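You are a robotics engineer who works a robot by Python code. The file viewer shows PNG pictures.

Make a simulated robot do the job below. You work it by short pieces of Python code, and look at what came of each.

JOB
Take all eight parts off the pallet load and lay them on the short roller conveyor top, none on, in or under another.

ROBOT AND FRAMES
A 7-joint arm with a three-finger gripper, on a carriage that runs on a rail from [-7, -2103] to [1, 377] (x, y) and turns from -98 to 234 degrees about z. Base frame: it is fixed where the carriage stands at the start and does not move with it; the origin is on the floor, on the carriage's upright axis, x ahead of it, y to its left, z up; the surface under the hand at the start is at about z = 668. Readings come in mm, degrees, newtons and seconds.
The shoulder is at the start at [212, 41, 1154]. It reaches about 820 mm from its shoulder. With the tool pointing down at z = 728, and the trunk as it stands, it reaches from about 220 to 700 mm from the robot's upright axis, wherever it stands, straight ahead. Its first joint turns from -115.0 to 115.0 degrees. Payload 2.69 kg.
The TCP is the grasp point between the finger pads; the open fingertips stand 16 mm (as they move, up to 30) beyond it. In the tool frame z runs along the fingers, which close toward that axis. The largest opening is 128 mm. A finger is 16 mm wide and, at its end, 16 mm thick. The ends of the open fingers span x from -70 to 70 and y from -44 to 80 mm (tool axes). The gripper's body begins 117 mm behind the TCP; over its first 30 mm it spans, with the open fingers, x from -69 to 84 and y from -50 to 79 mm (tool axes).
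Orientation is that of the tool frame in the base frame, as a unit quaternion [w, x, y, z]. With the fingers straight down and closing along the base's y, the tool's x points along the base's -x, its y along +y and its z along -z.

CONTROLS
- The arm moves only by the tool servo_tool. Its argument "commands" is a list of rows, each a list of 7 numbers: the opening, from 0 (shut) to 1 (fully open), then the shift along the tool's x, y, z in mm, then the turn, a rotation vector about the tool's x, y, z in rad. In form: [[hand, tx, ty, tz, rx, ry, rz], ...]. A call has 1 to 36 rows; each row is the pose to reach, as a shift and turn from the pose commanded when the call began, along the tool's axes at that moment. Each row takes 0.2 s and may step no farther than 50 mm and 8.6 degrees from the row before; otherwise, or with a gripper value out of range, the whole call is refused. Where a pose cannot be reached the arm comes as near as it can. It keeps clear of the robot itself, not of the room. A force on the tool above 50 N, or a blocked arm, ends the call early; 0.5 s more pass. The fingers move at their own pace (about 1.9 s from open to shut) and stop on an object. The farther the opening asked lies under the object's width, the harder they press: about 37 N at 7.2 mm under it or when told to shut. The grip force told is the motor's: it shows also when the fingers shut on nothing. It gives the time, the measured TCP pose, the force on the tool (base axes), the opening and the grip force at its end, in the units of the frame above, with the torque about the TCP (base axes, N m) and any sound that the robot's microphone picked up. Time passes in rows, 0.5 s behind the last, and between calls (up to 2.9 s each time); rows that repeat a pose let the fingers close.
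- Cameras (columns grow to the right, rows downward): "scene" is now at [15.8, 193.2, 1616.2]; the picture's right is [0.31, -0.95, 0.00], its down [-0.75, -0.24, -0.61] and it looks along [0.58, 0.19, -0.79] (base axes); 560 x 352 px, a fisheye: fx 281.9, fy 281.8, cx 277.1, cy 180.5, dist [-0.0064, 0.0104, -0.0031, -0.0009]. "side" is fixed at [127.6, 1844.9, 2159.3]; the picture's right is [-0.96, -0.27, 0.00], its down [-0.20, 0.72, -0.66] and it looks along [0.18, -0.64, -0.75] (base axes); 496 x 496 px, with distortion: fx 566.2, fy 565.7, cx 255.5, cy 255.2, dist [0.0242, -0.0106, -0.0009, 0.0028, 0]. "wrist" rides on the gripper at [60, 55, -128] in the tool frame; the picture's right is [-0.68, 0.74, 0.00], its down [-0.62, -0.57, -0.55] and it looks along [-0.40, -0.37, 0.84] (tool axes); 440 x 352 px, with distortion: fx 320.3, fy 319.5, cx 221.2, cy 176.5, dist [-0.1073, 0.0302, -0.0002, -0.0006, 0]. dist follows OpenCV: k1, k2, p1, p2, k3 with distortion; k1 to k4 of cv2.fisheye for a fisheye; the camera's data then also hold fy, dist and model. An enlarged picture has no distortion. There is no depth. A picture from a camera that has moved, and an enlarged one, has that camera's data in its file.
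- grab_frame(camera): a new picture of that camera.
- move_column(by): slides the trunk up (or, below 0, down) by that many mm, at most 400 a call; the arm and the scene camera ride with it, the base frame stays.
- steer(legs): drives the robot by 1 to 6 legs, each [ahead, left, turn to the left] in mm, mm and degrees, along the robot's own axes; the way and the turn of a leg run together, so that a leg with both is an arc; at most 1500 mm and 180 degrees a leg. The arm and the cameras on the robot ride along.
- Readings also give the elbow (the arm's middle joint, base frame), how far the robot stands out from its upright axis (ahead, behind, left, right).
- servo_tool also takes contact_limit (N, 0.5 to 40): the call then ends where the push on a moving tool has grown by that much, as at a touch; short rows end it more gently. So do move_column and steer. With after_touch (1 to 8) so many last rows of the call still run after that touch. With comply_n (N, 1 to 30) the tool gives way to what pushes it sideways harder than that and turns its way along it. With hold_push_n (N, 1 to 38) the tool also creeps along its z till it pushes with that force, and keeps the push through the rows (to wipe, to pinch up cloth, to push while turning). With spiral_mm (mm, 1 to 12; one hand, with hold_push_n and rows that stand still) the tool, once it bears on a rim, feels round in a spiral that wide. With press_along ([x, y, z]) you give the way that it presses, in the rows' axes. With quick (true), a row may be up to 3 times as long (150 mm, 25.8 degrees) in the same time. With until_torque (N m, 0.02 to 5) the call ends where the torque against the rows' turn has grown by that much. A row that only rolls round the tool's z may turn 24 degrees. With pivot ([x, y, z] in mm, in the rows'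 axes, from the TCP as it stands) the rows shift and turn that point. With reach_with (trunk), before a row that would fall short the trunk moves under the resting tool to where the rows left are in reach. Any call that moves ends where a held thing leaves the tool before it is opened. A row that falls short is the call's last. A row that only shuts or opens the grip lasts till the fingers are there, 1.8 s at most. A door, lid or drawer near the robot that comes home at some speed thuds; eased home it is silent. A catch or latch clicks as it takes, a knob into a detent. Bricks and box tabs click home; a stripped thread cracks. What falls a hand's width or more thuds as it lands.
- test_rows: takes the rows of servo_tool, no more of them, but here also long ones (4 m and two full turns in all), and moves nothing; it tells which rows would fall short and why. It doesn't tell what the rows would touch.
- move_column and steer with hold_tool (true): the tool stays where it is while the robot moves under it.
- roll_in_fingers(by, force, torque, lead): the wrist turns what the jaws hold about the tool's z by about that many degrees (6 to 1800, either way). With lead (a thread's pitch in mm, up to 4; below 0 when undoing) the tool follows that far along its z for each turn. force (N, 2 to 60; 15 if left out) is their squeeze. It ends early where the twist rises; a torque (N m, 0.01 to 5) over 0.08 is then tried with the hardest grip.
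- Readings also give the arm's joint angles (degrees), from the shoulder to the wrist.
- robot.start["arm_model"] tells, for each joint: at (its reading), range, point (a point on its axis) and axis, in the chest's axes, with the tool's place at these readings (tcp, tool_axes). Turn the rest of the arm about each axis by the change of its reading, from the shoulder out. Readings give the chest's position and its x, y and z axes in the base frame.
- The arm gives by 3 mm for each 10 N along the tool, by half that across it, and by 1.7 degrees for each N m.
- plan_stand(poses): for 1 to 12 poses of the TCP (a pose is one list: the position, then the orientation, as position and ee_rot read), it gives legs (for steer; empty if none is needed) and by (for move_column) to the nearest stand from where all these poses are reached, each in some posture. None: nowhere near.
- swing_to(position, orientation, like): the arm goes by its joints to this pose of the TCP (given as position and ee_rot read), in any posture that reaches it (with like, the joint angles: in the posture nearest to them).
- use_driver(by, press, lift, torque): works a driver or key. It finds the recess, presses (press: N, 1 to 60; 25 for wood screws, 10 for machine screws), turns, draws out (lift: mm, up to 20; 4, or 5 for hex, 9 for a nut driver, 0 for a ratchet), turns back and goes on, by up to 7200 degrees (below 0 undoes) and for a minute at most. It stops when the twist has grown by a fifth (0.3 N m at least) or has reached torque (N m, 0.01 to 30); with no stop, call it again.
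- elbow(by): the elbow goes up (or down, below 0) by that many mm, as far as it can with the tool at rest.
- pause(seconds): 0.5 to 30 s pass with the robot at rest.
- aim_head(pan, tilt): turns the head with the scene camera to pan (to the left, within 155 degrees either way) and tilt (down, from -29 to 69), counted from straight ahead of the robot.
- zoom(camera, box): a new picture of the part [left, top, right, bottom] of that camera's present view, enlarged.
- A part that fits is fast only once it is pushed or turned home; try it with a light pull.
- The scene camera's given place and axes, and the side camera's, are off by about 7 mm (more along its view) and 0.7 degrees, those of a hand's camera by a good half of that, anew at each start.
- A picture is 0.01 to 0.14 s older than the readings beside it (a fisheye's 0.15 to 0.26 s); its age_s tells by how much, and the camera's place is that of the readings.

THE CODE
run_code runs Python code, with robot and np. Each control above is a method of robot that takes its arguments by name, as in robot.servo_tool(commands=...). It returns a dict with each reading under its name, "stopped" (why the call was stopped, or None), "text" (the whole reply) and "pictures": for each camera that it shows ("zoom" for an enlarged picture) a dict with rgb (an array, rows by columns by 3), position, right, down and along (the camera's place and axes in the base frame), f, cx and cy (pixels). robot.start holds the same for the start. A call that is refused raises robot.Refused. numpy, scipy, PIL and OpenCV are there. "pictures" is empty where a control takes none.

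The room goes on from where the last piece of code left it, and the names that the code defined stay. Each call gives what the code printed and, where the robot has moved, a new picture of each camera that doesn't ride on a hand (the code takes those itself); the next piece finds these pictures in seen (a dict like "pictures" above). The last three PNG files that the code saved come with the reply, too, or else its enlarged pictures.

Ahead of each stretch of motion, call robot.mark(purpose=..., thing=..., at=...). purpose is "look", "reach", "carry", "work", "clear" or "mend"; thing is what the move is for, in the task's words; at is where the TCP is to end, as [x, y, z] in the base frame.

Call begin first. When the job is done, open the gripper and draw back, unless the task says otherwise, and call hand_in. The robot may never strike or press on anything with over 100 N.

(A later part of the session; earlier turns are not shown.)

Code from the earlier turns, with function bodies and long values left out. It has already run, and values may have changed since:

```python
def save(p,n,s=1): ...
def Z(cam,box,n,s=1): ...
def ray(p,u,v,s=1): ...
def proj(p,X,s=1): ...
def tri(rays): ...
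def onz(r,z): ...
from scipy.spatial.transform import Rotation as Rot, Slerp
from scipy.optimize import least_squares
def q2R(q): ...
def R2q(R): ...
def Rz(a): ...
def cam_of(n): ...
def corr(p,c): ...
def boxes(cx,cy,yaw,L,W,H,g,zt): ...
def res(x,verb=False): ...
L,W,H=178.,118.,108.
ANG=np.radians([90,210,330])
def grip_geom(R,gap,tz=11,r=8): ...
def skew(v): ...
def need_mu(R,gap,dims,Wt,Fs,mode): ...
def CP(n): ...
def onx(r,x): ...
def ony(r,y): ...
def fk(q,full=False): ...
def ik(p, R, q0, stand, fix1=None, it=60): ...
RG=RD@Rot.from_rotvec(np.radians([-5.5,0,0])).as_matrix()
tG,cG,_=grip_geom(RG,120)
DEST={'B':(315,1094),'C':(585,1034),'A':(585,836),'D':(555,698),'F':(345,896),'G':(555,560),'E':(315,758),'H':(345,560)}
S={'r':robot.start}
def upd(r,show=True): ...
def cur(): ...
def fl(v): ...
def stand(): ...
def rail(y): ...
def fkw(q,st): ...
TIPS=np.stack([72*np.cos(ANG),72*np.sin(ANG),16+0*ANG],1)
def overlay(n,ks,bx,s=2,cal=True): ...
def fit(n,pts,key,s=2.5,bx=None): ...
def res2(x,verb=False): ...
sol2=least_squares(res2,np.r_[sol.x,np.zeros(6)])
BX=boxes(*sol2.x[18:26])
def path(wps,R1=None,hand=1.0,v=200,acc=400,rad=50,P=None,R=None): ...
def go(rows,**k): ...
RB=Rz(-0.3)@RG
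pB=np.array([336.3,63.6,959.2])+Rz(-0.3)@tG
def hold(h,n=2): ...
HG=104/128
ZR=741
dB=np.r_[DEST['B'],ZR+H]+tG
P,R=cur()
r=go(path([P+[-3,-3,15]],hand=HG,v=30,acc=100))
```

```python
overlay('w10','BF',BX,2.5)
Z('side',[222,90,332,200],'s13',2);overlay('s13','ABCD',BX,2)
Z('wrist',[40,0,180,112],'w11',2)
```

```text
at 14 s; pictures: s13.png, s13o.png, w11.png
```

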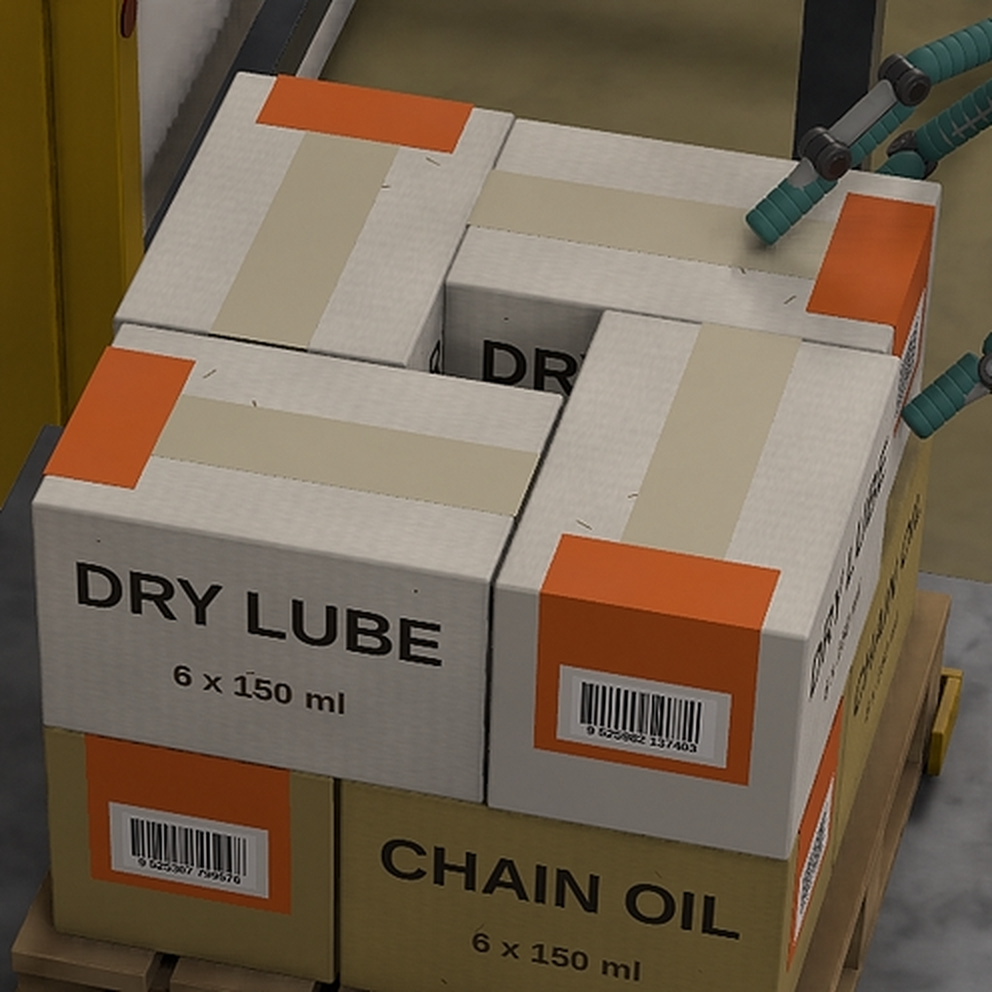

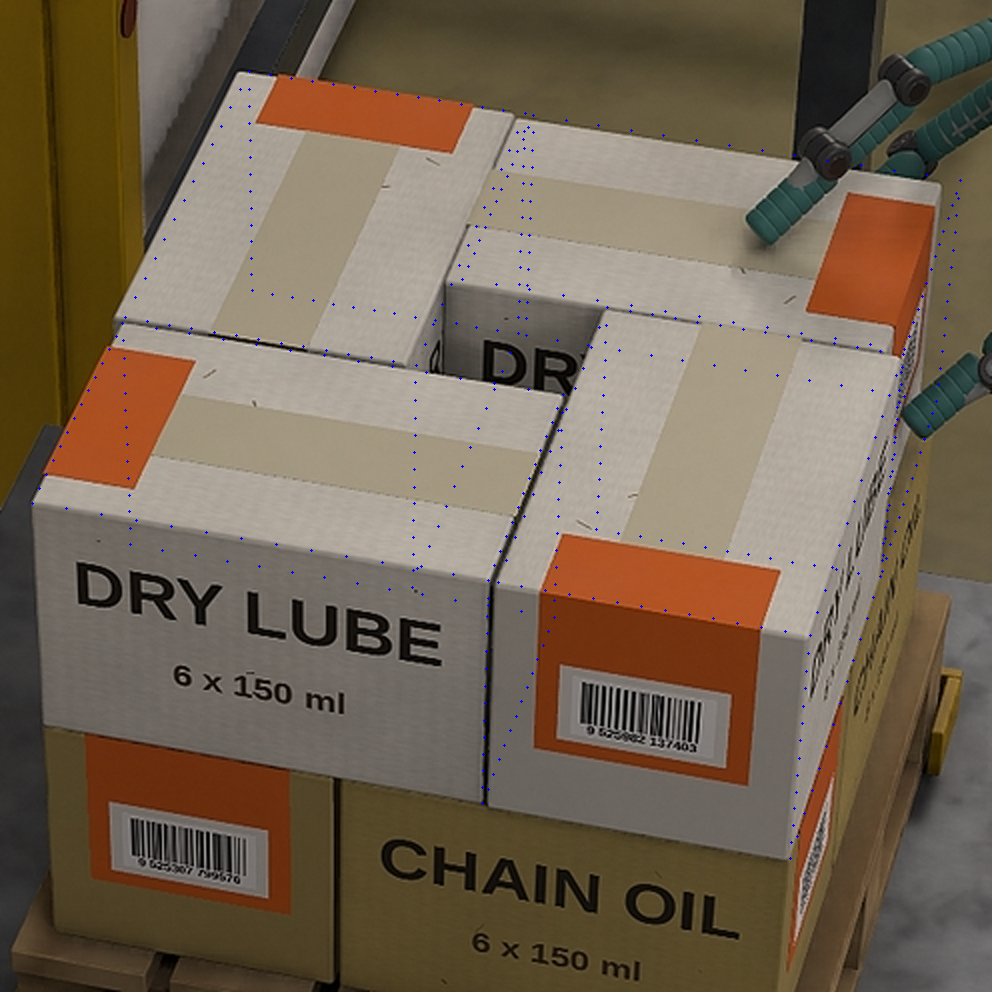

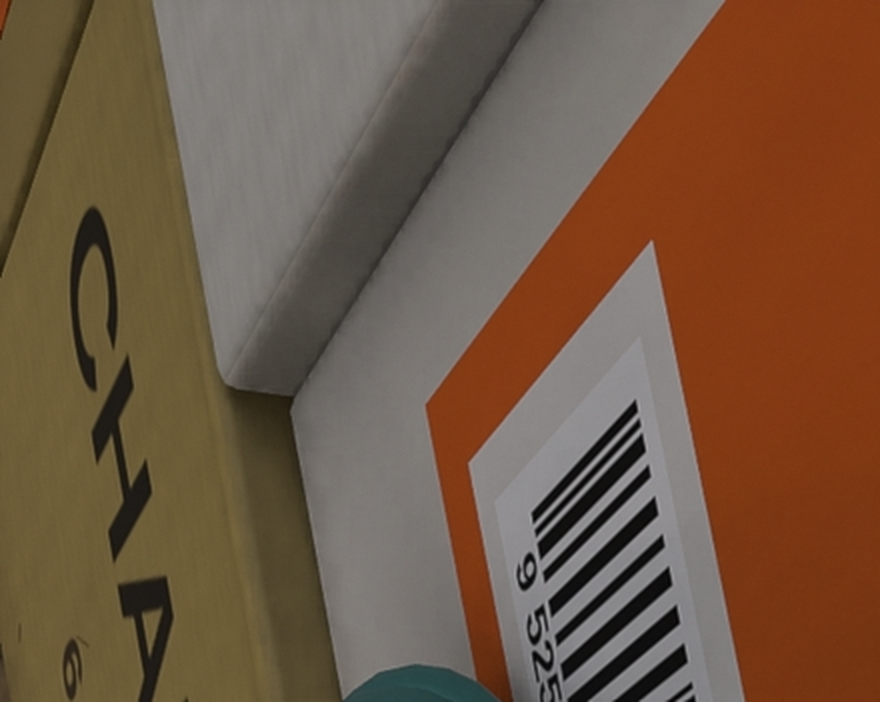

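```python
H=108.7
def Rtool(az,p,beta):
    az,p,b=np.radians([az,p,beta]);z=np.array([np.cos(p)*np.cos(az),np.cos(p)*np.sin(az),-np.sin(p)]);u=np.array([np.sin(p)*np.cos(az),np.sin(p)*np.sin(az),np.cos(p)]);s=np.cross(z,u)
    return np.stack([np.cos(b)*u-np.sin(b)*s,np.sin(b)*u+np.cos(b)*s,z],1)
def Rx(a): return Rot.from_euler('x',a,degrees=True).as_matrix()
def adv(g): return (68**2-(g/2+8-31)**2)**.5-(68**2-41**2)**.5
def tipc(i,g=128): return np.array([(g/2+8)*np.cos(ANG[i]),(g/2+8)*np.sin(ANG[i]),8+adv(g)])
def spheres(g):
    o=[];nm=[]
    for i in range(3):
        e=np.array([np.cos(ANG[i]),np.sin(ANG[i]),0]);t=np.array([-e[1],e[0],0]);c=tipc(i,g)
        for s in range(0,77,6): o.append([*(c-[0,0,s]),8]);nm.append('f%d_%d'%(i,s))
        for s in (33,76):
            for w_ in (-5.5,5.5): o.append([*(c-[0,0,s]+8.5*e+w_*t),7.5]);nm.append('kn%d_%d'%(i,s))
        for s in np.linspace(0,1,6): o.append([*((c-[0,0,76]+4*e)*(1-s)+s*(38*e+[0,0,-120])),9]);nm.append('prox%d'%i)
    for a in np.radians(np.arange(0,360,20)):
        for z in (-125,-150,-175): o.append([50*np.cos(a),50*np.sin(a),z,9]);nm.append('body')
    o+=[[66,60,-138,24],[-56,50,-130,22],[-56,50,-160,22],[0,0,-215,42],[0,0,-280,62]];nm+=['cam','cam2','cam2','w7','w6']
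    return np.array(o),nm
# scene: name -> (centre, size, yaw)
def bb(lo,hi): lo,hi=np.array(lo,float),np.array(hi,float);return [(lo+hi)/2,hi-lo,0.]
SCN={k:[(BX[k+'--']+BX[k+'++b'])/2+[0,-.7,-.5],np.array([L,W,H]) if k in 'BDEG' else np.array([W,L,H]),-.25] for k in 'ABCDEFGH'}
SCN.update(table=bb([260,-52,630],[780,488,670]),pallet=bb([320,47,670],[655,383,742]),br1=bb([312,39,670],[372,100,702]),br2=bb([602,38,670],[662,100,702]),conv=bb([260,530,680],[782,1275,741]),stop1=bb([260,523,680],[782,530,763]),stop2=bb([260,1274,680],[782,1281,763]),blue=bb([350,1338,800],[1100,2000,855]),sign=bb([825,335,870],[970,862,1185]))
def sdist(X,b):
    q=np.abs((X-b[0])@Rz(b[2]))-b[1]/2
    return np.linalg.norm(np.maximum(q,0),axis=1)+np.minimum(q.max(1),0)
def poses(rows,P=None,R=None):
    if P is None:P,R=cur()
    return [(P+R@r[1:4],R@Rot.from_rotvec(r[4:]).as_matrix(),r[0]*128) for r in rows]
def clear(ps,skip=(),held=None,lim=30):
    best={}
    for j,(P,R,g) in enumerate(ps):
        sp,nm=spheres(128 if held is not None else g)
        if held is not None: sp=np.vstack([sp,np.c_[held,np.zeros(len(held))]]);nm=nm+['held']*len(held)
        X=sp[:,:3]@R.T+P
        for k,b in SCN.items():
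            if k in skip:continue
            d=sdist(X,b)-sp[:,3];i=d.argmin()
            if d[i]<best.get(k,(lim,))[0]:best[k]=(round(float(d[i]),1),nm[i],j)
    return best
def fit2d(key,n,pts,zt,s=2):
    p=CP(n);sz=SCN[key][1];Q=np.array([onz(ray(p,*uv,s),zt-(H if k.endswith('b') else 0))[:2] for k,uv in pts.items()])
    M=np.array([[(1 if k[0]=='+' else -1)*sz[0]/2,(1 if k[1]=='+' else -1)*sz[1]/2] for k in pts])
    o=least_squares(lambda x:(M@Rz(x[2])[:2,:2].T+x[:2]-Q).ravel(),np.r_[Q.mean(0),0])
    SCN[key]=[np.r_[o.x[:2],zt-H/2],sz,o.x[2]];print(key,SCN[key][0],round(o.x[2],2),'res',o.fun.round(1))
fit2d('A','s13',{'-+':(806,638),'--':(903,356),'+-':(604,309),'++':(496,583)},960)
fit2d('B','s13',{'--':(942,183),'+-':(518,118),'++':(446,281),'-+':(895,326)},960)
fit2d('C','s13',{'+-':(239,71),'--':(515,113),'++':(114,318),'-+':(406,363)},960)
fit2d('D','s13',{'++':(33,504),'-+':(489,582),'--':(563,395),'+-':(121,323)},960)
P,R=cur()
RP=Rtool(90,62,90)
Rm=Slerp([0,1],Rot.from_matrix([R,RP]))(.15).as_matrix()
rows=path([P+[-14,-14,22],P+[-5,-25,110]],Rm,v=150,acc=300,rad=25)
print(clear(poses(rows)),robot.test_rows(commands=rows)['text'])
robot.mark(purpose='mend',thing='first carton, which slipped from the corner grip',at=fl(P+[-5,-25,110]))
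r=go(rows)
```

```text
A [396.96 277.25 905.65] -0.4 res [-0.  -0.7  0.8  0.6 -0.9 -0.2  0.1  0.3]
B [431.89 123.17 905.65] 1.72 res [ 1.6 -7.5  2.4 -1.4 -1.9 -1.1 -2.1  9.9]
C [581.75 153.9  905.65] -0.12 res [ 0.1  0.1  0.4  0.  -0.5 -0.7  0.1  0.6]
D [548.28 305.75 905.65] -0.16 res [ 0.2 -0.2  0.3 -0.7  0.1  0.3 -0.7  0.5]
{'B': (12.7, 'f1_0', 0)} every row is in reach
t 16.3 stop None p [365.4, 72.8, 1038.8] F [0.8, -0.7, -0.1] T [0.0, 0.0, -0.03] gap 127.8 gf 0.1 q [-34.7, -12.7, 15.1, 122.3, 66.7, -25.1, 48.9] base [-3.6, -551.4, 25.5] chest 1075.0 {}
at 16 s; pictures: scene, side
```

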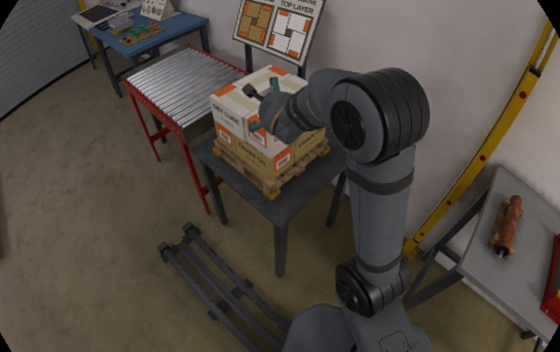

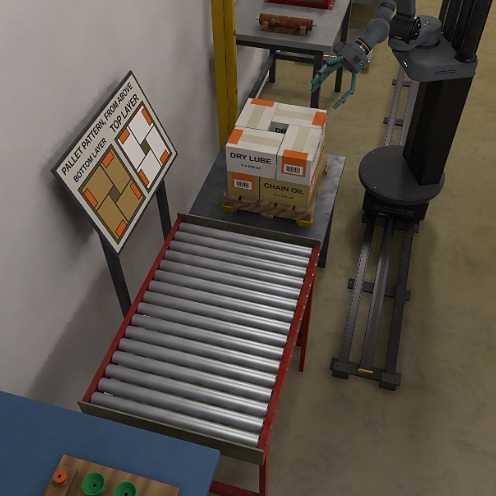

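```python
fit2d('B','s13',{'--':(942,183),'+-':(518,118),'++':(446,281)},960)
def hookP(xc,ye,ze,g,R=RP,s=14):
    c=np.array([xc,ye,ze])+8*R[:,1]+s*R[:,2]
    return c-R@((tipc(1,g)+tipc(2,g))/2)
def pinchP(xc,yf,zt,az,th,d=10,dz=0,yaw=0):
    R=Rz(yaw)@Rx(-th)@Rtool(az,0,120);c=np.array([xc,yf,zt+8+dz])+Rz(yaw)@[0,d,0]
    return c-R@tipc(0),R
def simj(q,seq,P,R,st,n=10):
    for nm,P2,R2,st2 in seq:
        if P2 is None: P=P+[0,st2[1]-st[1],st2[3]-st[3]];st=st2;continue
        sl=Slerp([0,1],Rot.from_matrix([R,R2]));em=0;m6=999
        for s in np.linspace(0,1,n+1)[1:]:
            q,e=ik(P+(P2-P)*s,sl(s).as_matrix(),q,st);em=max(em,e);m6=min(m6,abs(q[5]))
        print(nm,q.round(0),'err',round(em,1),'min j6',round(m6));P,R=P2,R2
    return q
P,R=cur();st=stand();q0=np.array(S['r']['joint angles'])
def sy(y,z=None): return (0,y,st[2],z or st[3])
for az in (65,80):
  seq=[('r',None,None,sy(-150)),('hook',hookP(488,376,960,128),RP,0),('up',hookP(488,340,1020,128),RP,0),('r',None,None,sy(-600)),
     ('pinch',*pinchP(432,40,960,az,0),0),('lift',*pinchP(400,40,1120,az,0),0),('r',None,None,sy(377)),('place',*pinchP(380,1060,875,az,8),0)]
  simj(q0,seq,P,R,st)
```

```text
B [431.87 127.52 905.65] -0.26 res [-0.5 -0.1  0.4 -0.1  0.1  0.2]
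hook [-22.   5.  40.  71.  10.  61.  13.] err 0.0 min j6 0
up [-19.   5.  32.  71.   5.  72.  11.] err 0.0 min j6 62
pinch [ -41.   24.   70.  113.  120.  114. -159.] err 0.0 min j6 28
lift [ -43.   23.   36.  131.  132.   93. -144.] err 0.0 min j6 93
place [ -46.   20.   79.  106.  133.  107. -159.] err 0.0 min j6 97
hook [-22.   5.  40.  71.  10.  61.  13.] err 0.0 min j6 0
up [-19.   5.  32.  71.   5.  72.  11.] err 0.0 min j6 62
pinch [ -24.   11.   71.  104.  106.  104. -149.] err 0.0 min j6 36
lift [ -27.   11.   39.  122.  113.   90. -135.] err 0.0 min j6 90
place [ -31.    9.   79.   99.  118.   97. -150.] err 0.0 min j6 92
at 16 s; pictures: none, as the robot has not moved
```

```python
def swing(p,R,seed,skip=(),do=True):
    st=stand();q0=np.array(S['r']['joint angles']);q1,e=ik(p,R,seed,st,fix1=seed[0])
    c=clear([(*fkw(q0+(q1-q0)*s,st),S['r']['finger_gap']) for s in np.linspace(0,1,21)],skip,lim=60);print(q1,e,c)
    assert e<1 and all(v[0]>12 for v in c.values())
    if do: return upd(robot.swing_to(position=fl(p),orientation=R2q(R),like=fl(q1)))
ZT=959.5
ph=hookP(488,377,ZT,128)
robot.mark(purpose='reach',thing='far edge of the top layer of cartons',at=fl(ph))
r=rail(-170)
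r=swing(ph+[0,0,45],RP,[-22,5,32,71,5,70,11])
Z('side',[222,70,342,190],'s14',2);Z('wrist',[0,0,440,352],'w12',2.5)
```

```text
t 19.1 stop None p [367.6, 446.1, 1038.7] F [-0.4, 0.7, -0.1] T [0.02, 0.03, 0.03] gap 127.8 gf 0.1 q [-34.7, -12.8, 15.1, 122.3, 66.7, -25.2, 49.1] base [-0.6, -172.6, 25.2] chest 1075.0 {}
[-22.     3.16  42.9   54.28   0.71  75.72  16.54] 0.011537370935690868 {'A': (35.5, 'f2_0', 20), 'D': (36.3, 'f1_0', 20)}
t 21.9 stop None p [488.1, 418.8, 1020.1] F [0.3, 0.2, 0.3] T [-0.03, -0.04, 0.01] gap 127.8 gf 0.0 q [-21.2, 2.1, 43.1, 53.8, 0.4, 76.1, 16.9] base [-0.6, -172.4, 25.2] chest 1074.9 {}
at 22 s; pictures: scene, side, s14.png, w12.png
```

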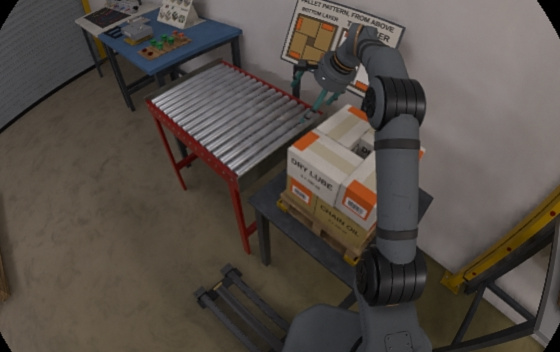

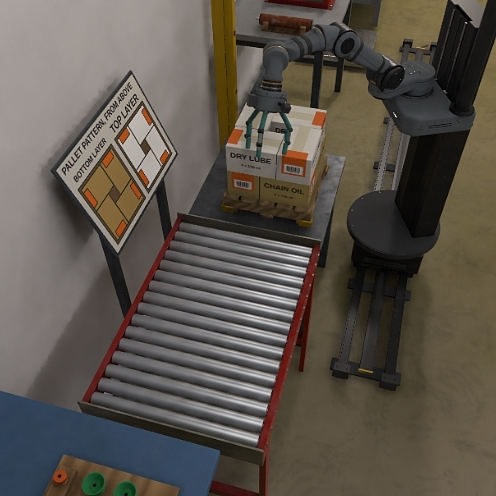

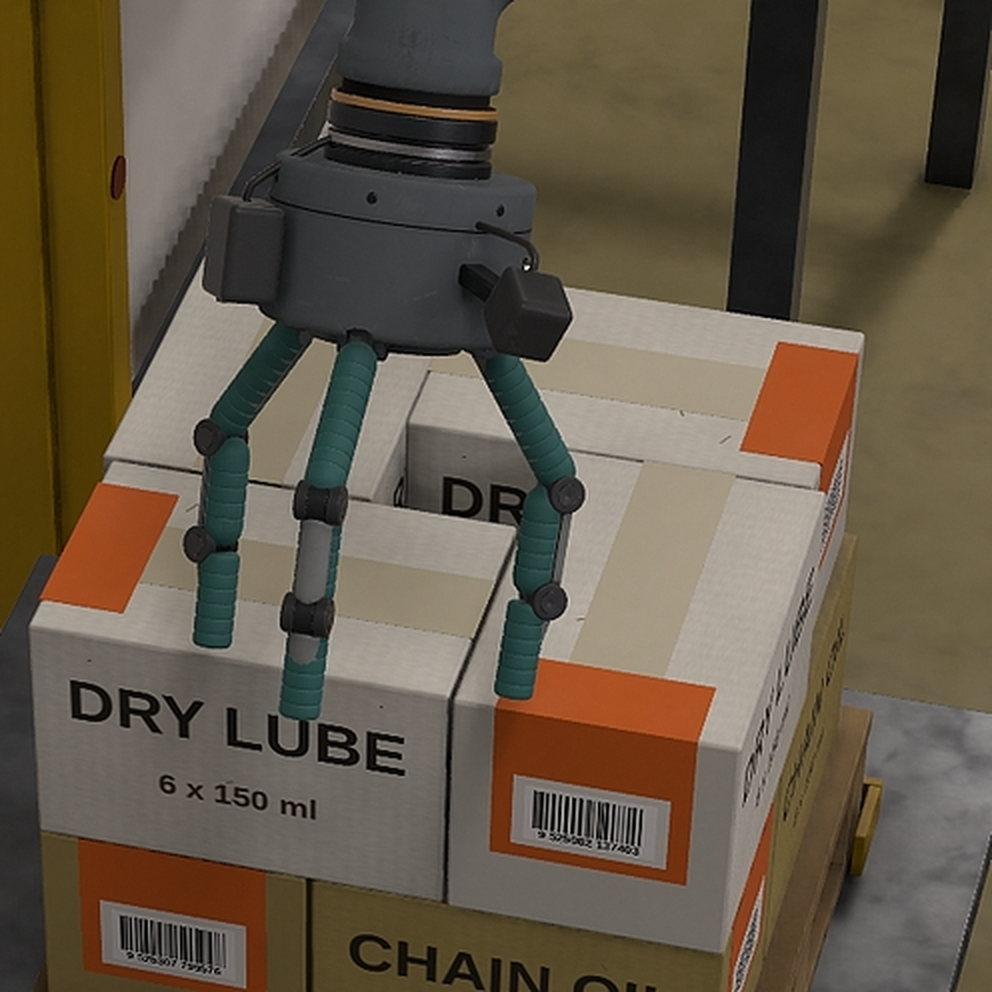

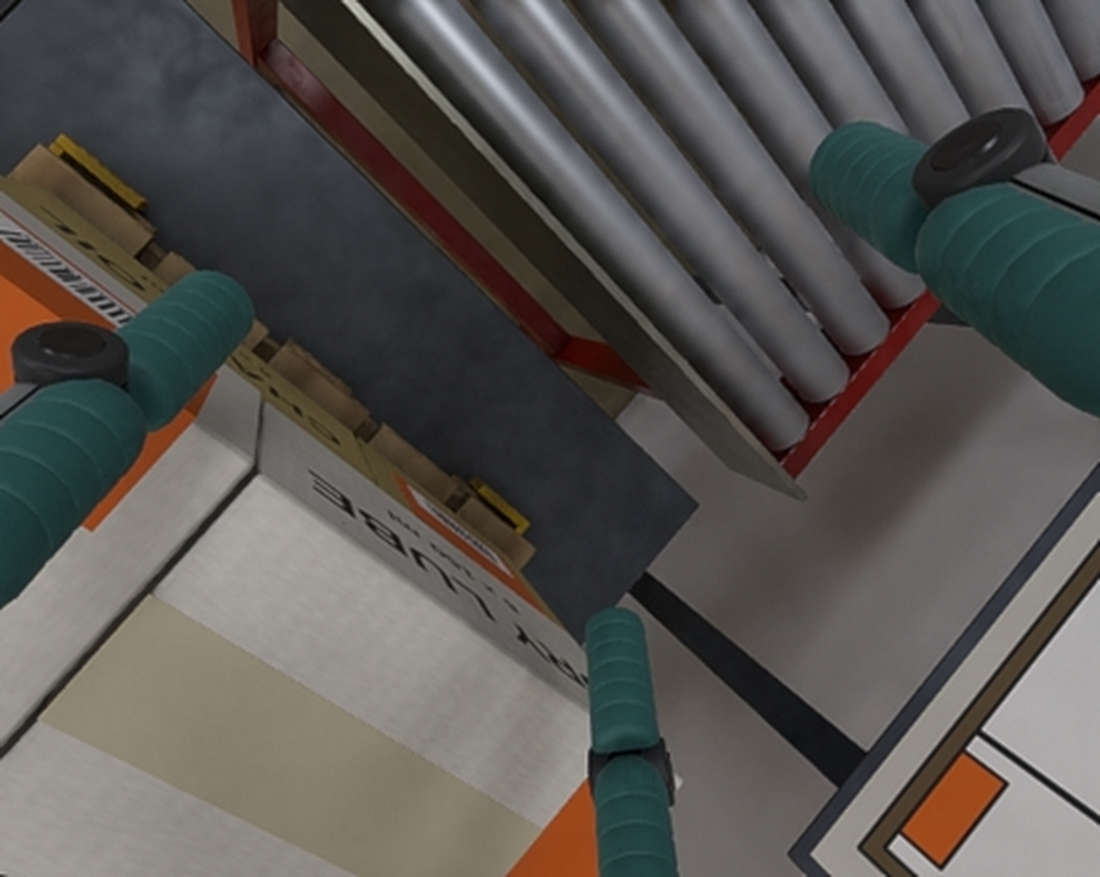

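```python
def cor(k):
    c,s,y=SCN[k];return {k+a+b+t:c+Rz(y)@(np.array([1 if a=='+' else -1,1 if b=='+' else -1,-1 if t else 1])*s/2) for a in '+-' for b in '+-' for t in ('','b')}
def allcor(): 
    o={}
    for k in 'ABCDEFGH':o.update(cor(k))
    return o
print(onz(ray(CP('w12'),259,474,2.5),ZT),cor('D')['D-+'],tri([ray(CP('w12'),259,474,2.5),ray(CP('s14'),447,701,2)]),tri([ray(CP('w12'),805,499,2.5),ray(CP('s2'),401,75,2)]))
P,R=cur();print(proj(CP('s14'),(TIPS-[0,0,3])@R.T+P,2))
pe=hookP(488,335,ZT,128)
robot.mark(purpose='work',thing='top layer of cartons: draw it over the edge',at=fl(pe))
rows=path([ph,pe],RP,v=45,acc=200,rad=10)
r=go(rows)
Z('side',[222,70,342,190],'s15',2)
```

```text
[459.15 366.36 959.5 ] [459.45 365.01 960.  ] (array([459.43, 366.28, 959.02]), [0.2, 0.2]) (array([776.57, 522.53, 759.09]), [1.7, 1.7])
[[300.8  710.29]
 [213.09 639.83]
 [516.07 690.  ]]
t 24.3 stop None p [486.0, 385.2, 977.8] F [-0.1, 13.2, 4.4] T [0.15, -0.03, -0.01] gap 127.1 gf 0.1 q [-20.2, 4.2, 36.8, 76.7, 12.3, 58.4, 10.3] base [-0.6, -172.5, 25.2] chest 1075.9 {}
at 24 s; pictures: scene, side, s15.png
```

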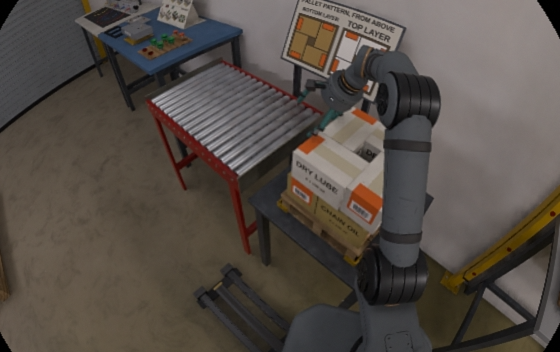

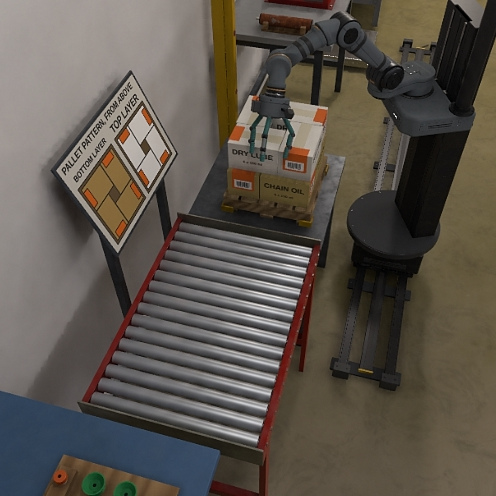

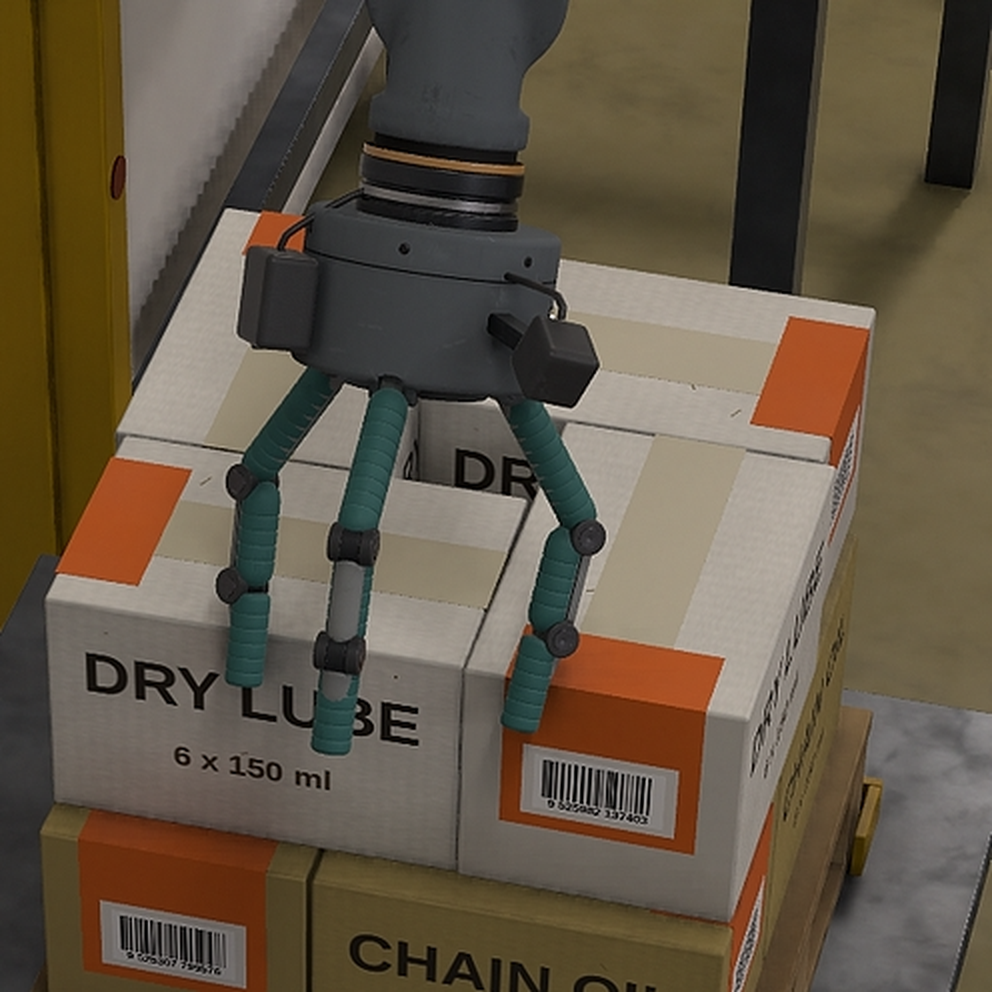

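```python
fit2d('A','s15',{'-+':(747,718),'--':(837,467),'++':(468,669)},960)
fit2d('D','s15',{'++':(46,598),'-+':(466,669),'+-':(126,437)},960)
fit2d('C','s15',{'+-':(226,209),'++':(116,434)},960)
print(onz(ray(CP('s15'),876,309,2),960),onz(ray(CP('s15'),563,258,2),960))
print(onz(ray(CP('s15'),40,828,2),960-H),onz(ray(CP('s15'),727,951,2),960-H),cor('H')['H++'],cor('E')['E-+'],pe)
```

```text
A [396.44 257.37 905.65] -0.96 res [-0.7  0.6 -0.2 -0.8  0.9  0.2]
D [547.03 286.17 905.65] 0.07 res [-0.7  0.7  1.1 -0.3 -0.4 -0.5]
C [582.7  136.99 905.65] 0.26 res [-0.   0.5  0.  -0.5]
[341.3   49.85 960.  ] [484.71  46.65 960.  ]
[638.34 363.   851.3 ] [336.71 364.64 851.3 ] [637.62 363.34 850.63] [337.75 364.55 850.63] [488.   376.67 974.86]
at 24 s; pictures: none, as the robot has not moved
```

```python
pe2=pe+[0,-9,0]
robot.mark(purpose='work',thing='top layer of cartons: draw it over the edge',at=fl(pe2))
def rel(ps,P,R,hand=None): return [[float(g if hand is None else hand)]+[float(a) for a in R.T@(X-P)]+[float(a) for a in Rot.from_matrix(R.T@Q).as_rotvec()] for X,Q,g in ps]
def seg(P,R,wps,R1=None,hand=1.0,**k): return [(X,Q,hand) for X,Q,_ in poses(path(wps,R1,hand,P=P,R=R,**k),P,R)]
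Rup=Rtool(88,52,94)
ps=seg(pe,RP,[pe2],v=45,acc=200)+seg(pe2,RP,[pe2+[0,12,20],pe2+[-10,5,75]],Rup,v=150,acc=400,rad=20)
r=go(rel(ps,pe,RP))
Z('side',[222,70,342,190],'s16',2)
pb,Rb=pinchP(432,39,ZT,78,12)
robot.mark(purpose='reach',thing='first carton of the top layer',at=fl(pb))
r=rail(-620)
Z('side',[222,80,342,200],'s17',2)
```

```text
t 26.3 stop None p [479.0, 370.0, 1050.1] F [0.6, -0.3, -0.1] T [-0.04, 0.0, 0.01] gap 127.5 gf 0.1 q [-16.9, 3.9, 25.3, 85.4, 23.0, 57.5, 0.3] base [-0.6, -172.4, 25.2] chest 1073.8 {}
t 29.1 stop None p [471.2, -73.8, 1050.1] F [-0.7, -0.2, 0.1] T [-0.06, 0.02, -0.02] gap 127.5 gf 0.1 q [-16.9, 3.9, 25.3, 85.3, 23.1, 57.6, 0.3] base [-2.5, -625.6, 25.9] chest 1075.0 {}
at 29 s; pictures: scene, side, s16.png, s17.png
```

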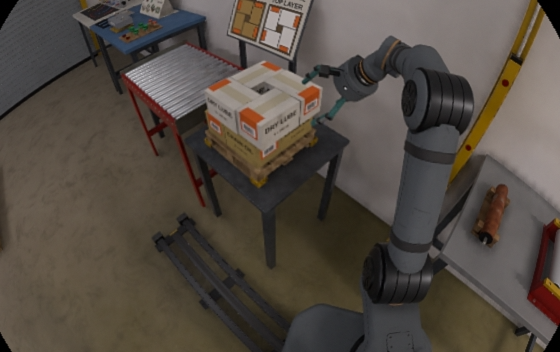

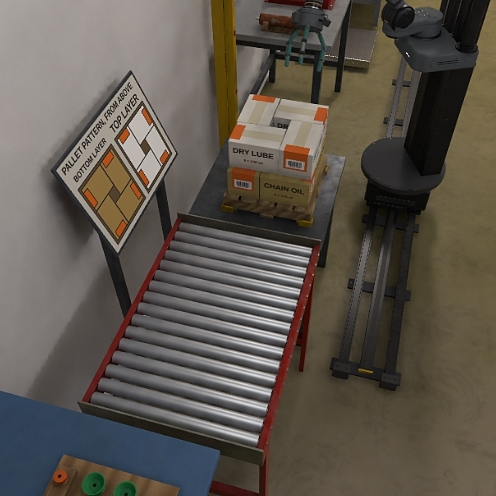

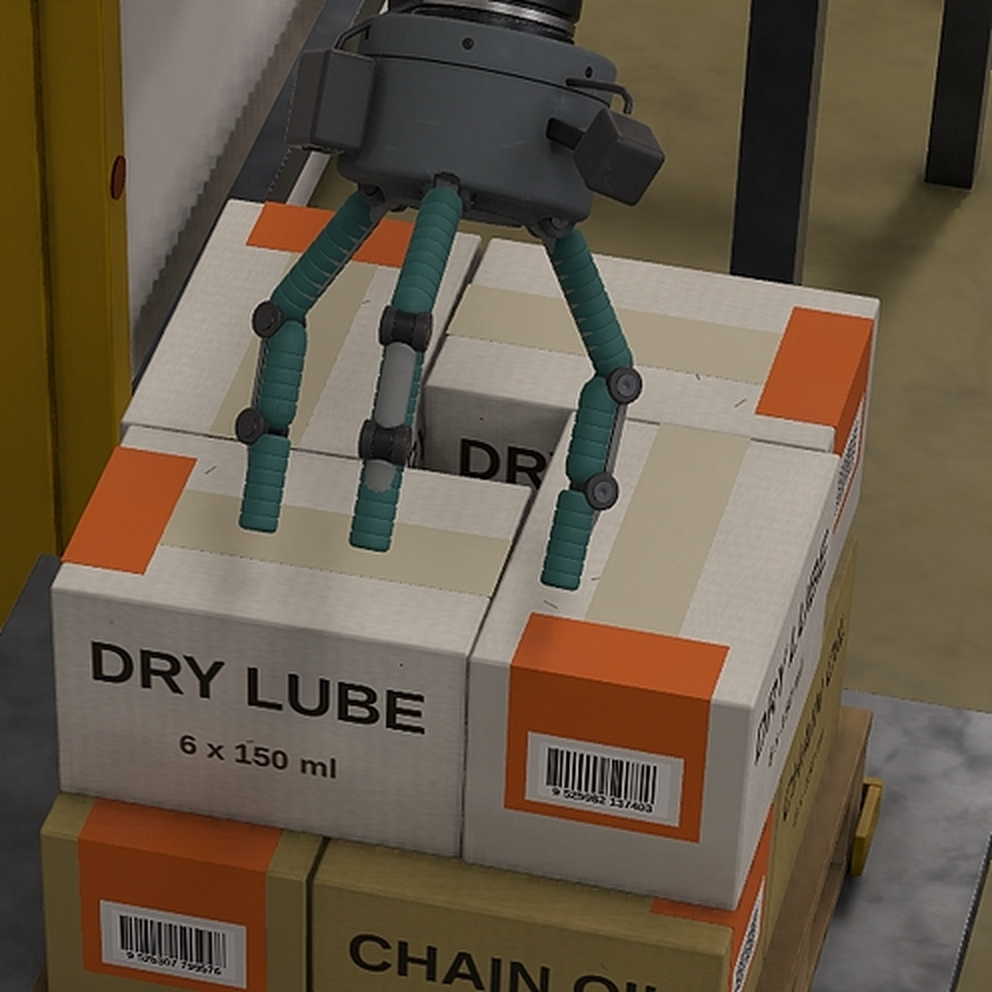

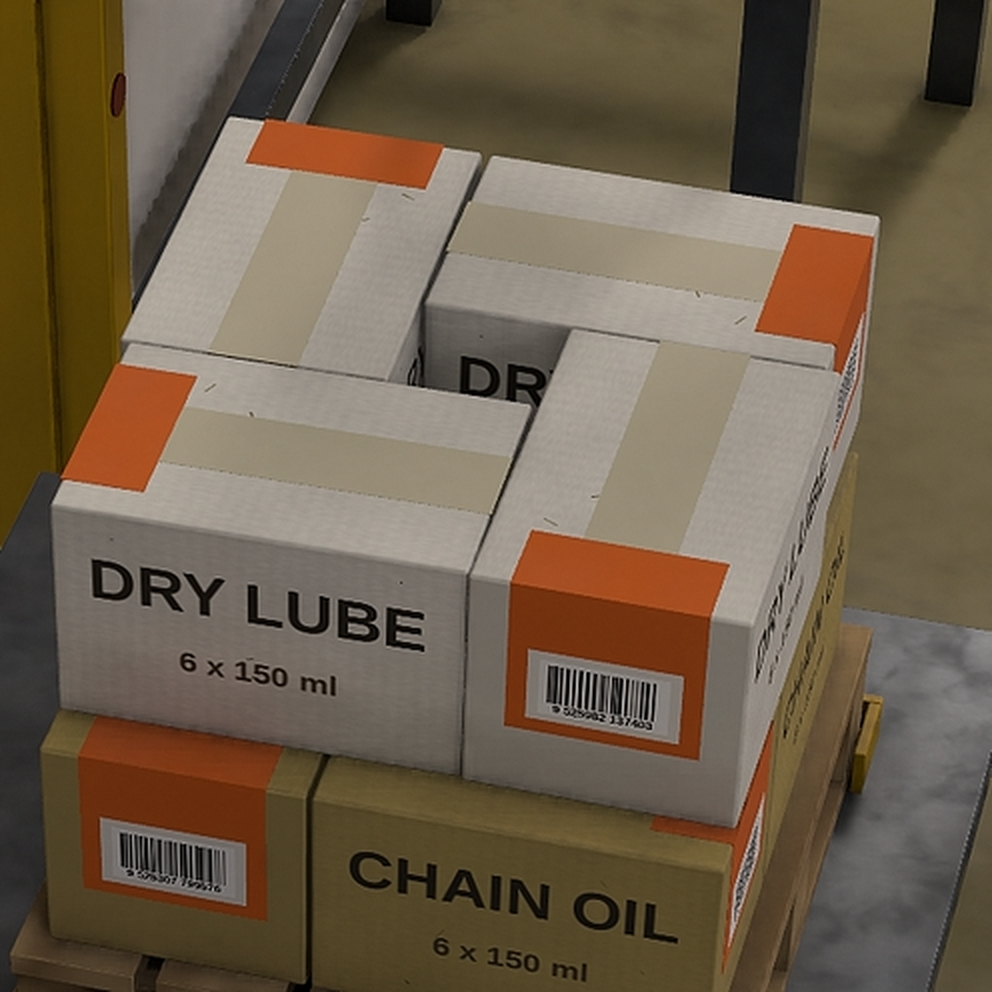

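```python
fit2d('A','s17',{'-+':(752,624),'--':(841,373),'++':(472,574),'+-':(573,329)},960)
fit2d('D','s17',{'++':(52,503),'-+':(468,573),'+-':(130,343),'--':(532,405)},960)
fit2d('C','s17',{'+-':(229,116),'++':(121,340),'--':(482,151),'-+':(386,380)},960)
fit2d('B','s17',{'+-':(491,155),'++':(426,305),'--':(880,216)},960)
AZ=72
def pinchK(k,th,d=10,dz=0,dx=0,az=None):
    c,s,y=SCN[k];f=c+Rz(y)@[dx,-s[1]/2,s[2]/2];return pinchP(*f,az or AZ,th,d,dz,y)
p1,R1=pinchK('B',14,-15,14)
P,R=cur()
rows=path([p1+[5,-45,25],p1],R1,v=150,acc=300,rad=45)
print(len(rows),clear(poses(rows)));t=robot.test_rows(commands=rows)['text'];print(t)
simj(np.array(S['r']['joint angles']),[('pre',p1,R1,0),('pinch',*pinchK('B',0),0)],P,R,stand())
```

```text
A [396.48 249.26 905.65] -0.88 res [-0.3  0.2  0.1 -0.3  0.4  0.7 -0.2 -0.5]
D [547.78 277.33 905.65] 0.15 res [-0.1  0.8  0.5 -0.4 -0.3 -0.6 -0.   0.2]
C [583.21 127.69 905.65] 0.55 res [-0.1  0.2 -0.3 -0.8  0.5  1.2 -0.2 -0.5]
B [430.87  99.64 905.65] -0.4 res [-0.4  1.   0.  -1.   0.4 -0. ]
12 {'B': (18.6, 'f0_0', 11)}
every row is in reach
pre [ -30.   16.   53.  121.  124.   85. -146.] err 0.0 min j6 33
pinch [ -32.   14.   71.  106.  119.  105. -152.] err 0.0 min j6 88
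at 29 s; pictures: scene, side
```

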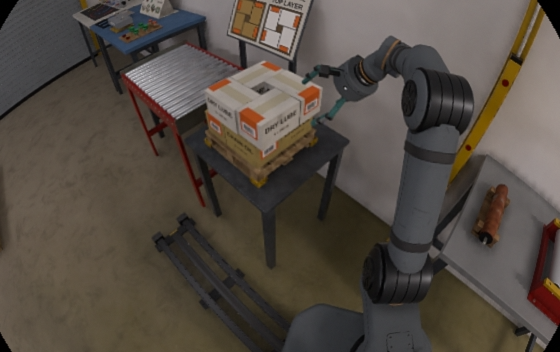

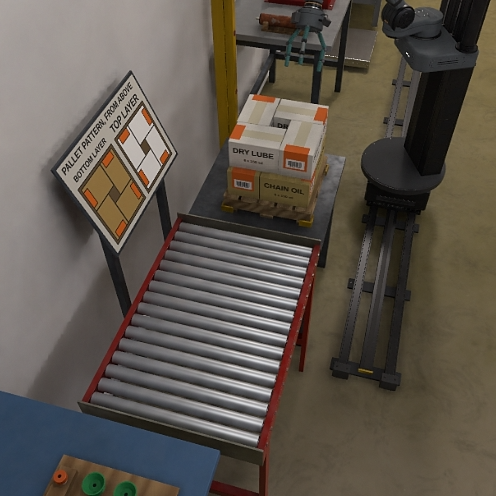

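```python
r=go(path([p1+[5,-45,25],p1],R1,v=90,acc=200,rad=45))
Z('wrist',[0,0,440,352],'w13',2.5);overlay('w13','BCF',allcor(),2.5)
print(p1,np.degrees(Rot.from_matrix(cur()[1]@R1.T).as_rotvec()))
```

```text
t 31.9 stop None p [461.6, -9.1, 926.0] F [0.4, -0.1, 0.3] T [0.01, 0.01, -0.02] gap 127.5 gf 0.2 q [-31.8, 18.0, 53.2, 121.2, 123.1, 85.6, -146.1] base [-2.0, -624.2, 25.7] chest 1074.3 {}
[461.89  -7.83 926.03] [ 0.11  0.06 -0.18]
at 32 s; pictures: scene, side, w13.png, w13o.png
```

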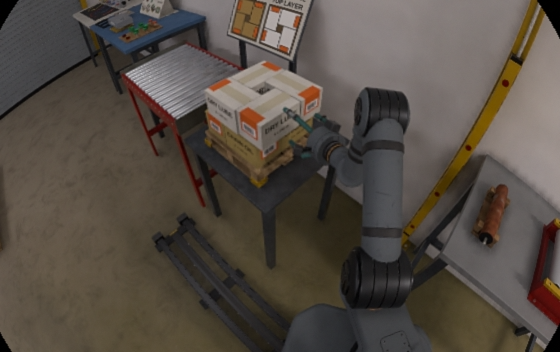

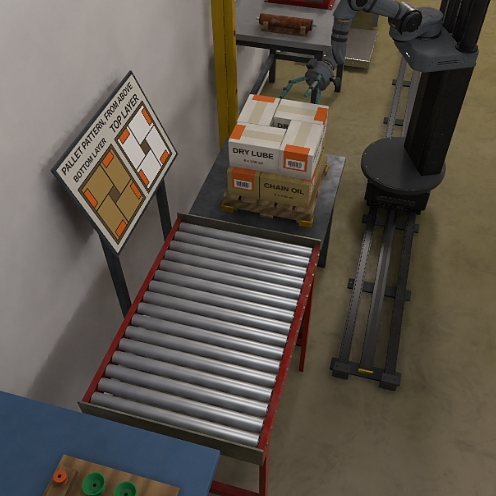

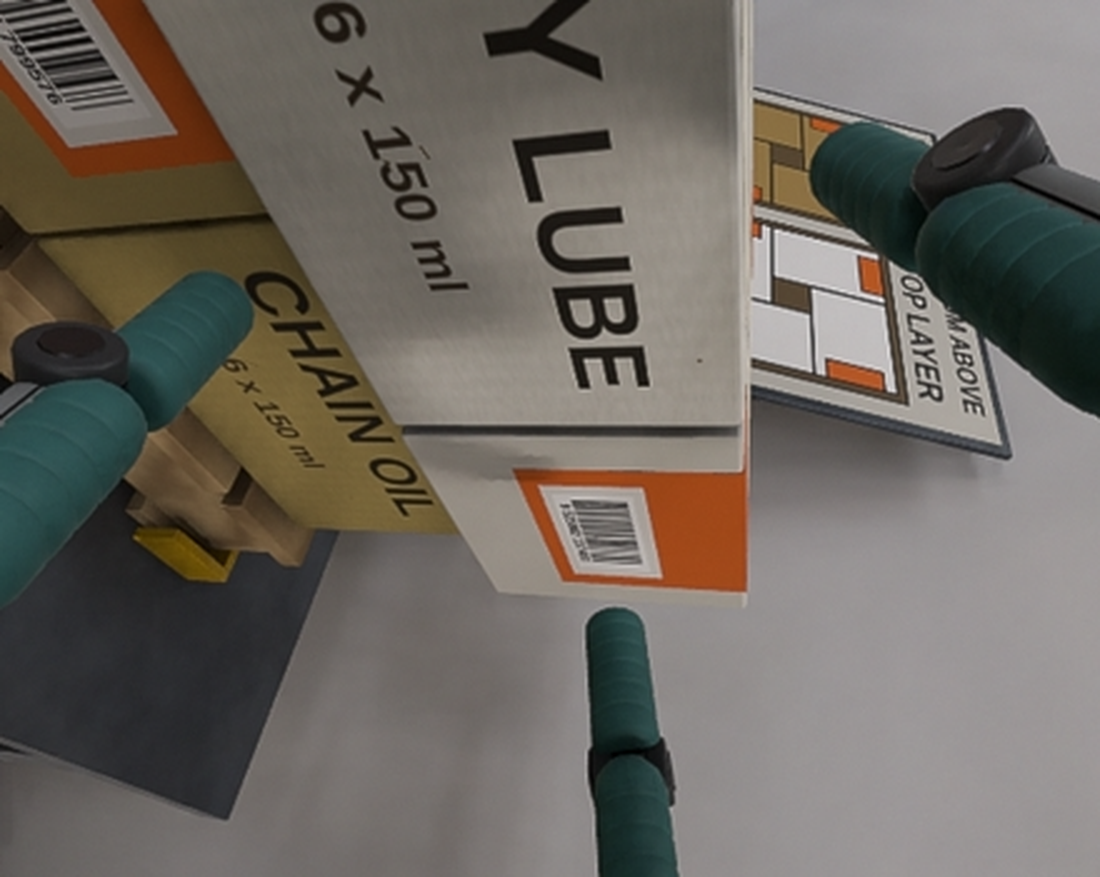

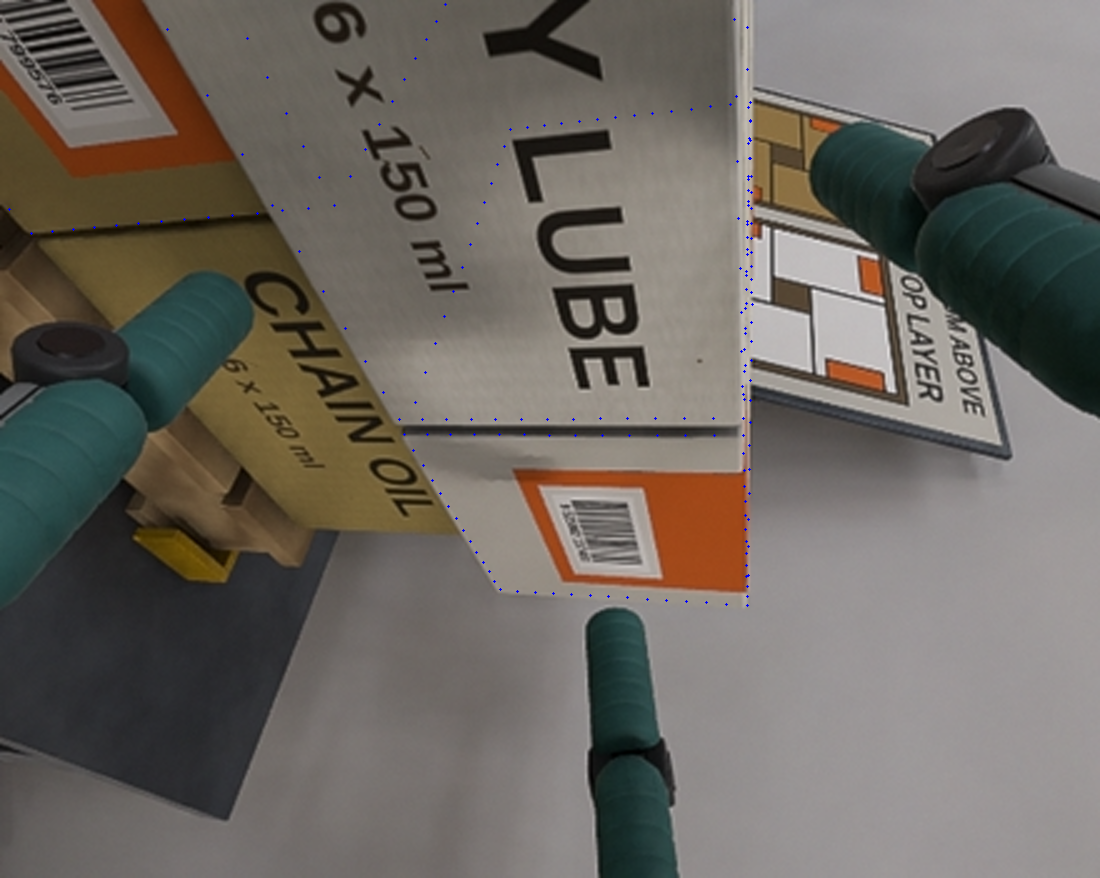

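```python
p2,R2=pinchK('B',12,10,6);p3,R3=pinchK('B',12,10,-4)
robot.mark(purpose='reach',thing='first carton of the top layer',at=fl(pinchK('B',1)[0]))
rows=path([p2,p3],R3,v=22,acc=30,rad=5);print(len(rows))
r=go(rows,contact_limit=5)
P,R=cur();print('top tip',P+R@tipc(0,r['finger_gap']),'bottom',P+R@tipc(2,r['finger_gap']),'target',p3+R3@tipc(0))
Z('wrist',[0,0,440,352],'w14',2.5)
```

```text
13
t 34.9 stop stopped in row 13: the force on the tool changed by as much as was asked; the commanded pose now lies on the row's line, as far along as the tool got p [462.1, 17.7, 912.4] F [0.0, -0.3, 2.3] T [0.06, 0.1, 0.0] gap 128.4 gf 1.5 q [-33.3, 16.7, 58.9, 114.1, 125.4, 86.3, -145.2] base [-2.0, -624.1, 25.7] chest 1074.3 {}
top tip [430.42  48.97 969.79] bottom [430.27  23.42 847.37] target [430.53  50.65 964.  ]
at 35 s; pictures: scene, side, w14.png
```

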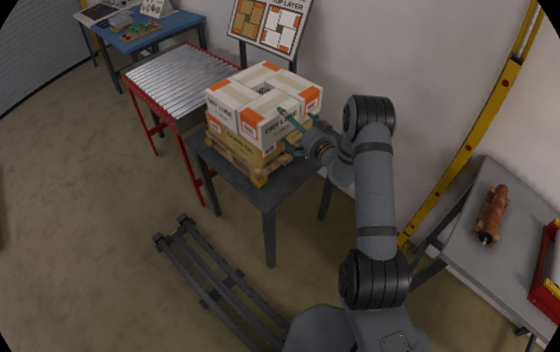

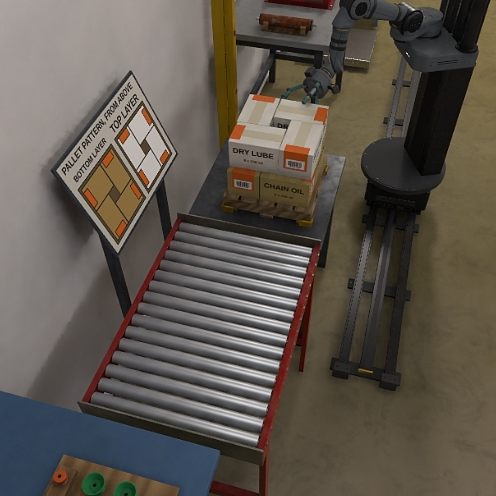

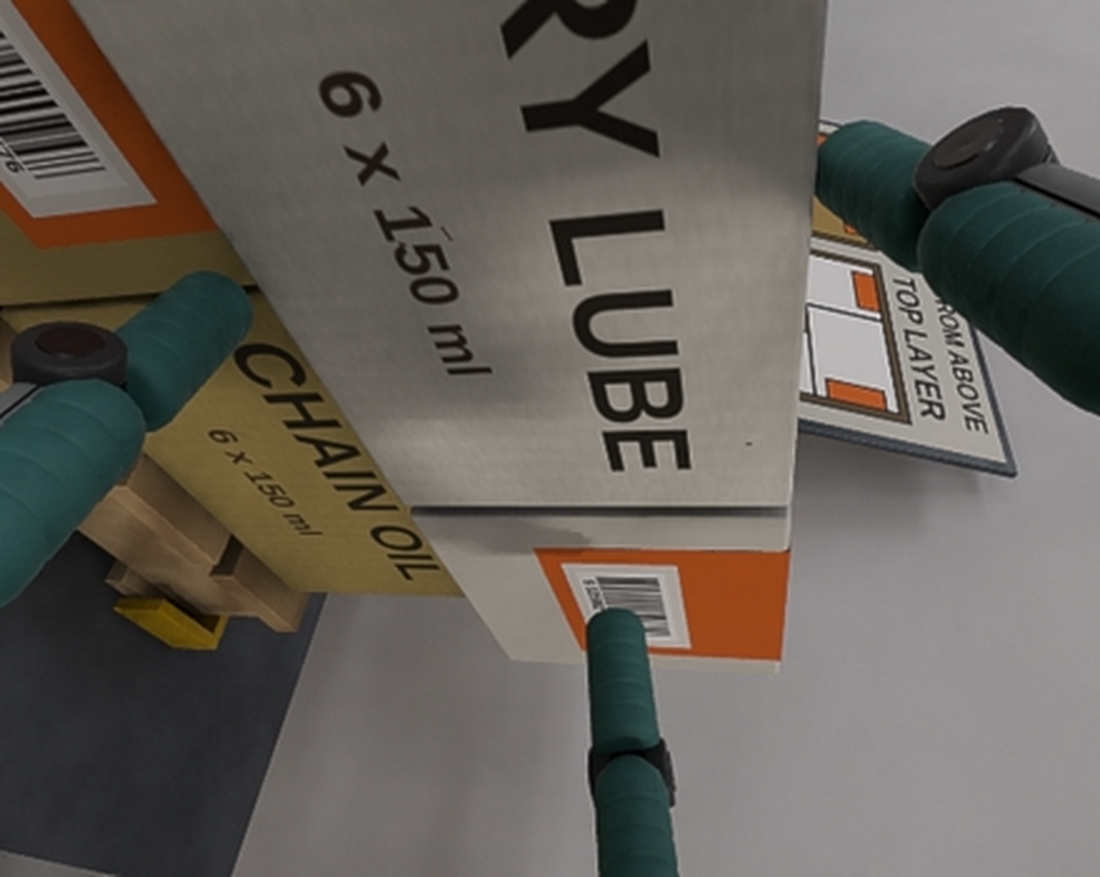

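```python
def pivot(P,R,dth,dc,n,hand=1.0,i=0,yaw=0,early=1.0):
    c=P+R@tipc(i);o=[]
    for s in np.linspace(0,1,n+1)[1:]:
        Q=Rz(yaw)@Rx(-dth*s)@Rz(-yaw)@R;o.append((c+np.array(dc)*min(1,s*early)-Q@tipc(i),Q,hand))
    return o
def tips():
    P,R=cur();g=S['r']['finger_gap'];a,b=P+R@tipc(0,g),P+R@tipc(2,g);print('top',a,'bottom',b,'th',np.degrees(np.arctan2(a[1]-b[1],a[2]-b[2])).round(1))
P,R=cur()
ps=pivot(P,R,-12,[0,2,-5],8,early=2)
r=go(rel(ps,P,R));tips()
Z('wrist',[0,0,440,352],'w15',2.5);overlay('w15','BCF',allcor(),2.5)
Z('scene',[240,80,330,170],'h6',2)
```

```text
t 36.9 stop None p [462.8, 26.6, 903.6] F [-0.4, -12.6, 6.6] T [-0.69, 0.2, 0.45] gap 128.7 gf 3.0 q [-33.0, 16.5, 70.1, 106.2, 117.8, 103.3, -150.5] base [-2.0, -624.2, 25.7] chest 1074.7 {}
top [431.02  46.17 966.06] bottom [430.34  43.71 840.77] th 1.1
at 37 s; pictures: scene, side, w15.png, w15o.png, h6.png
```

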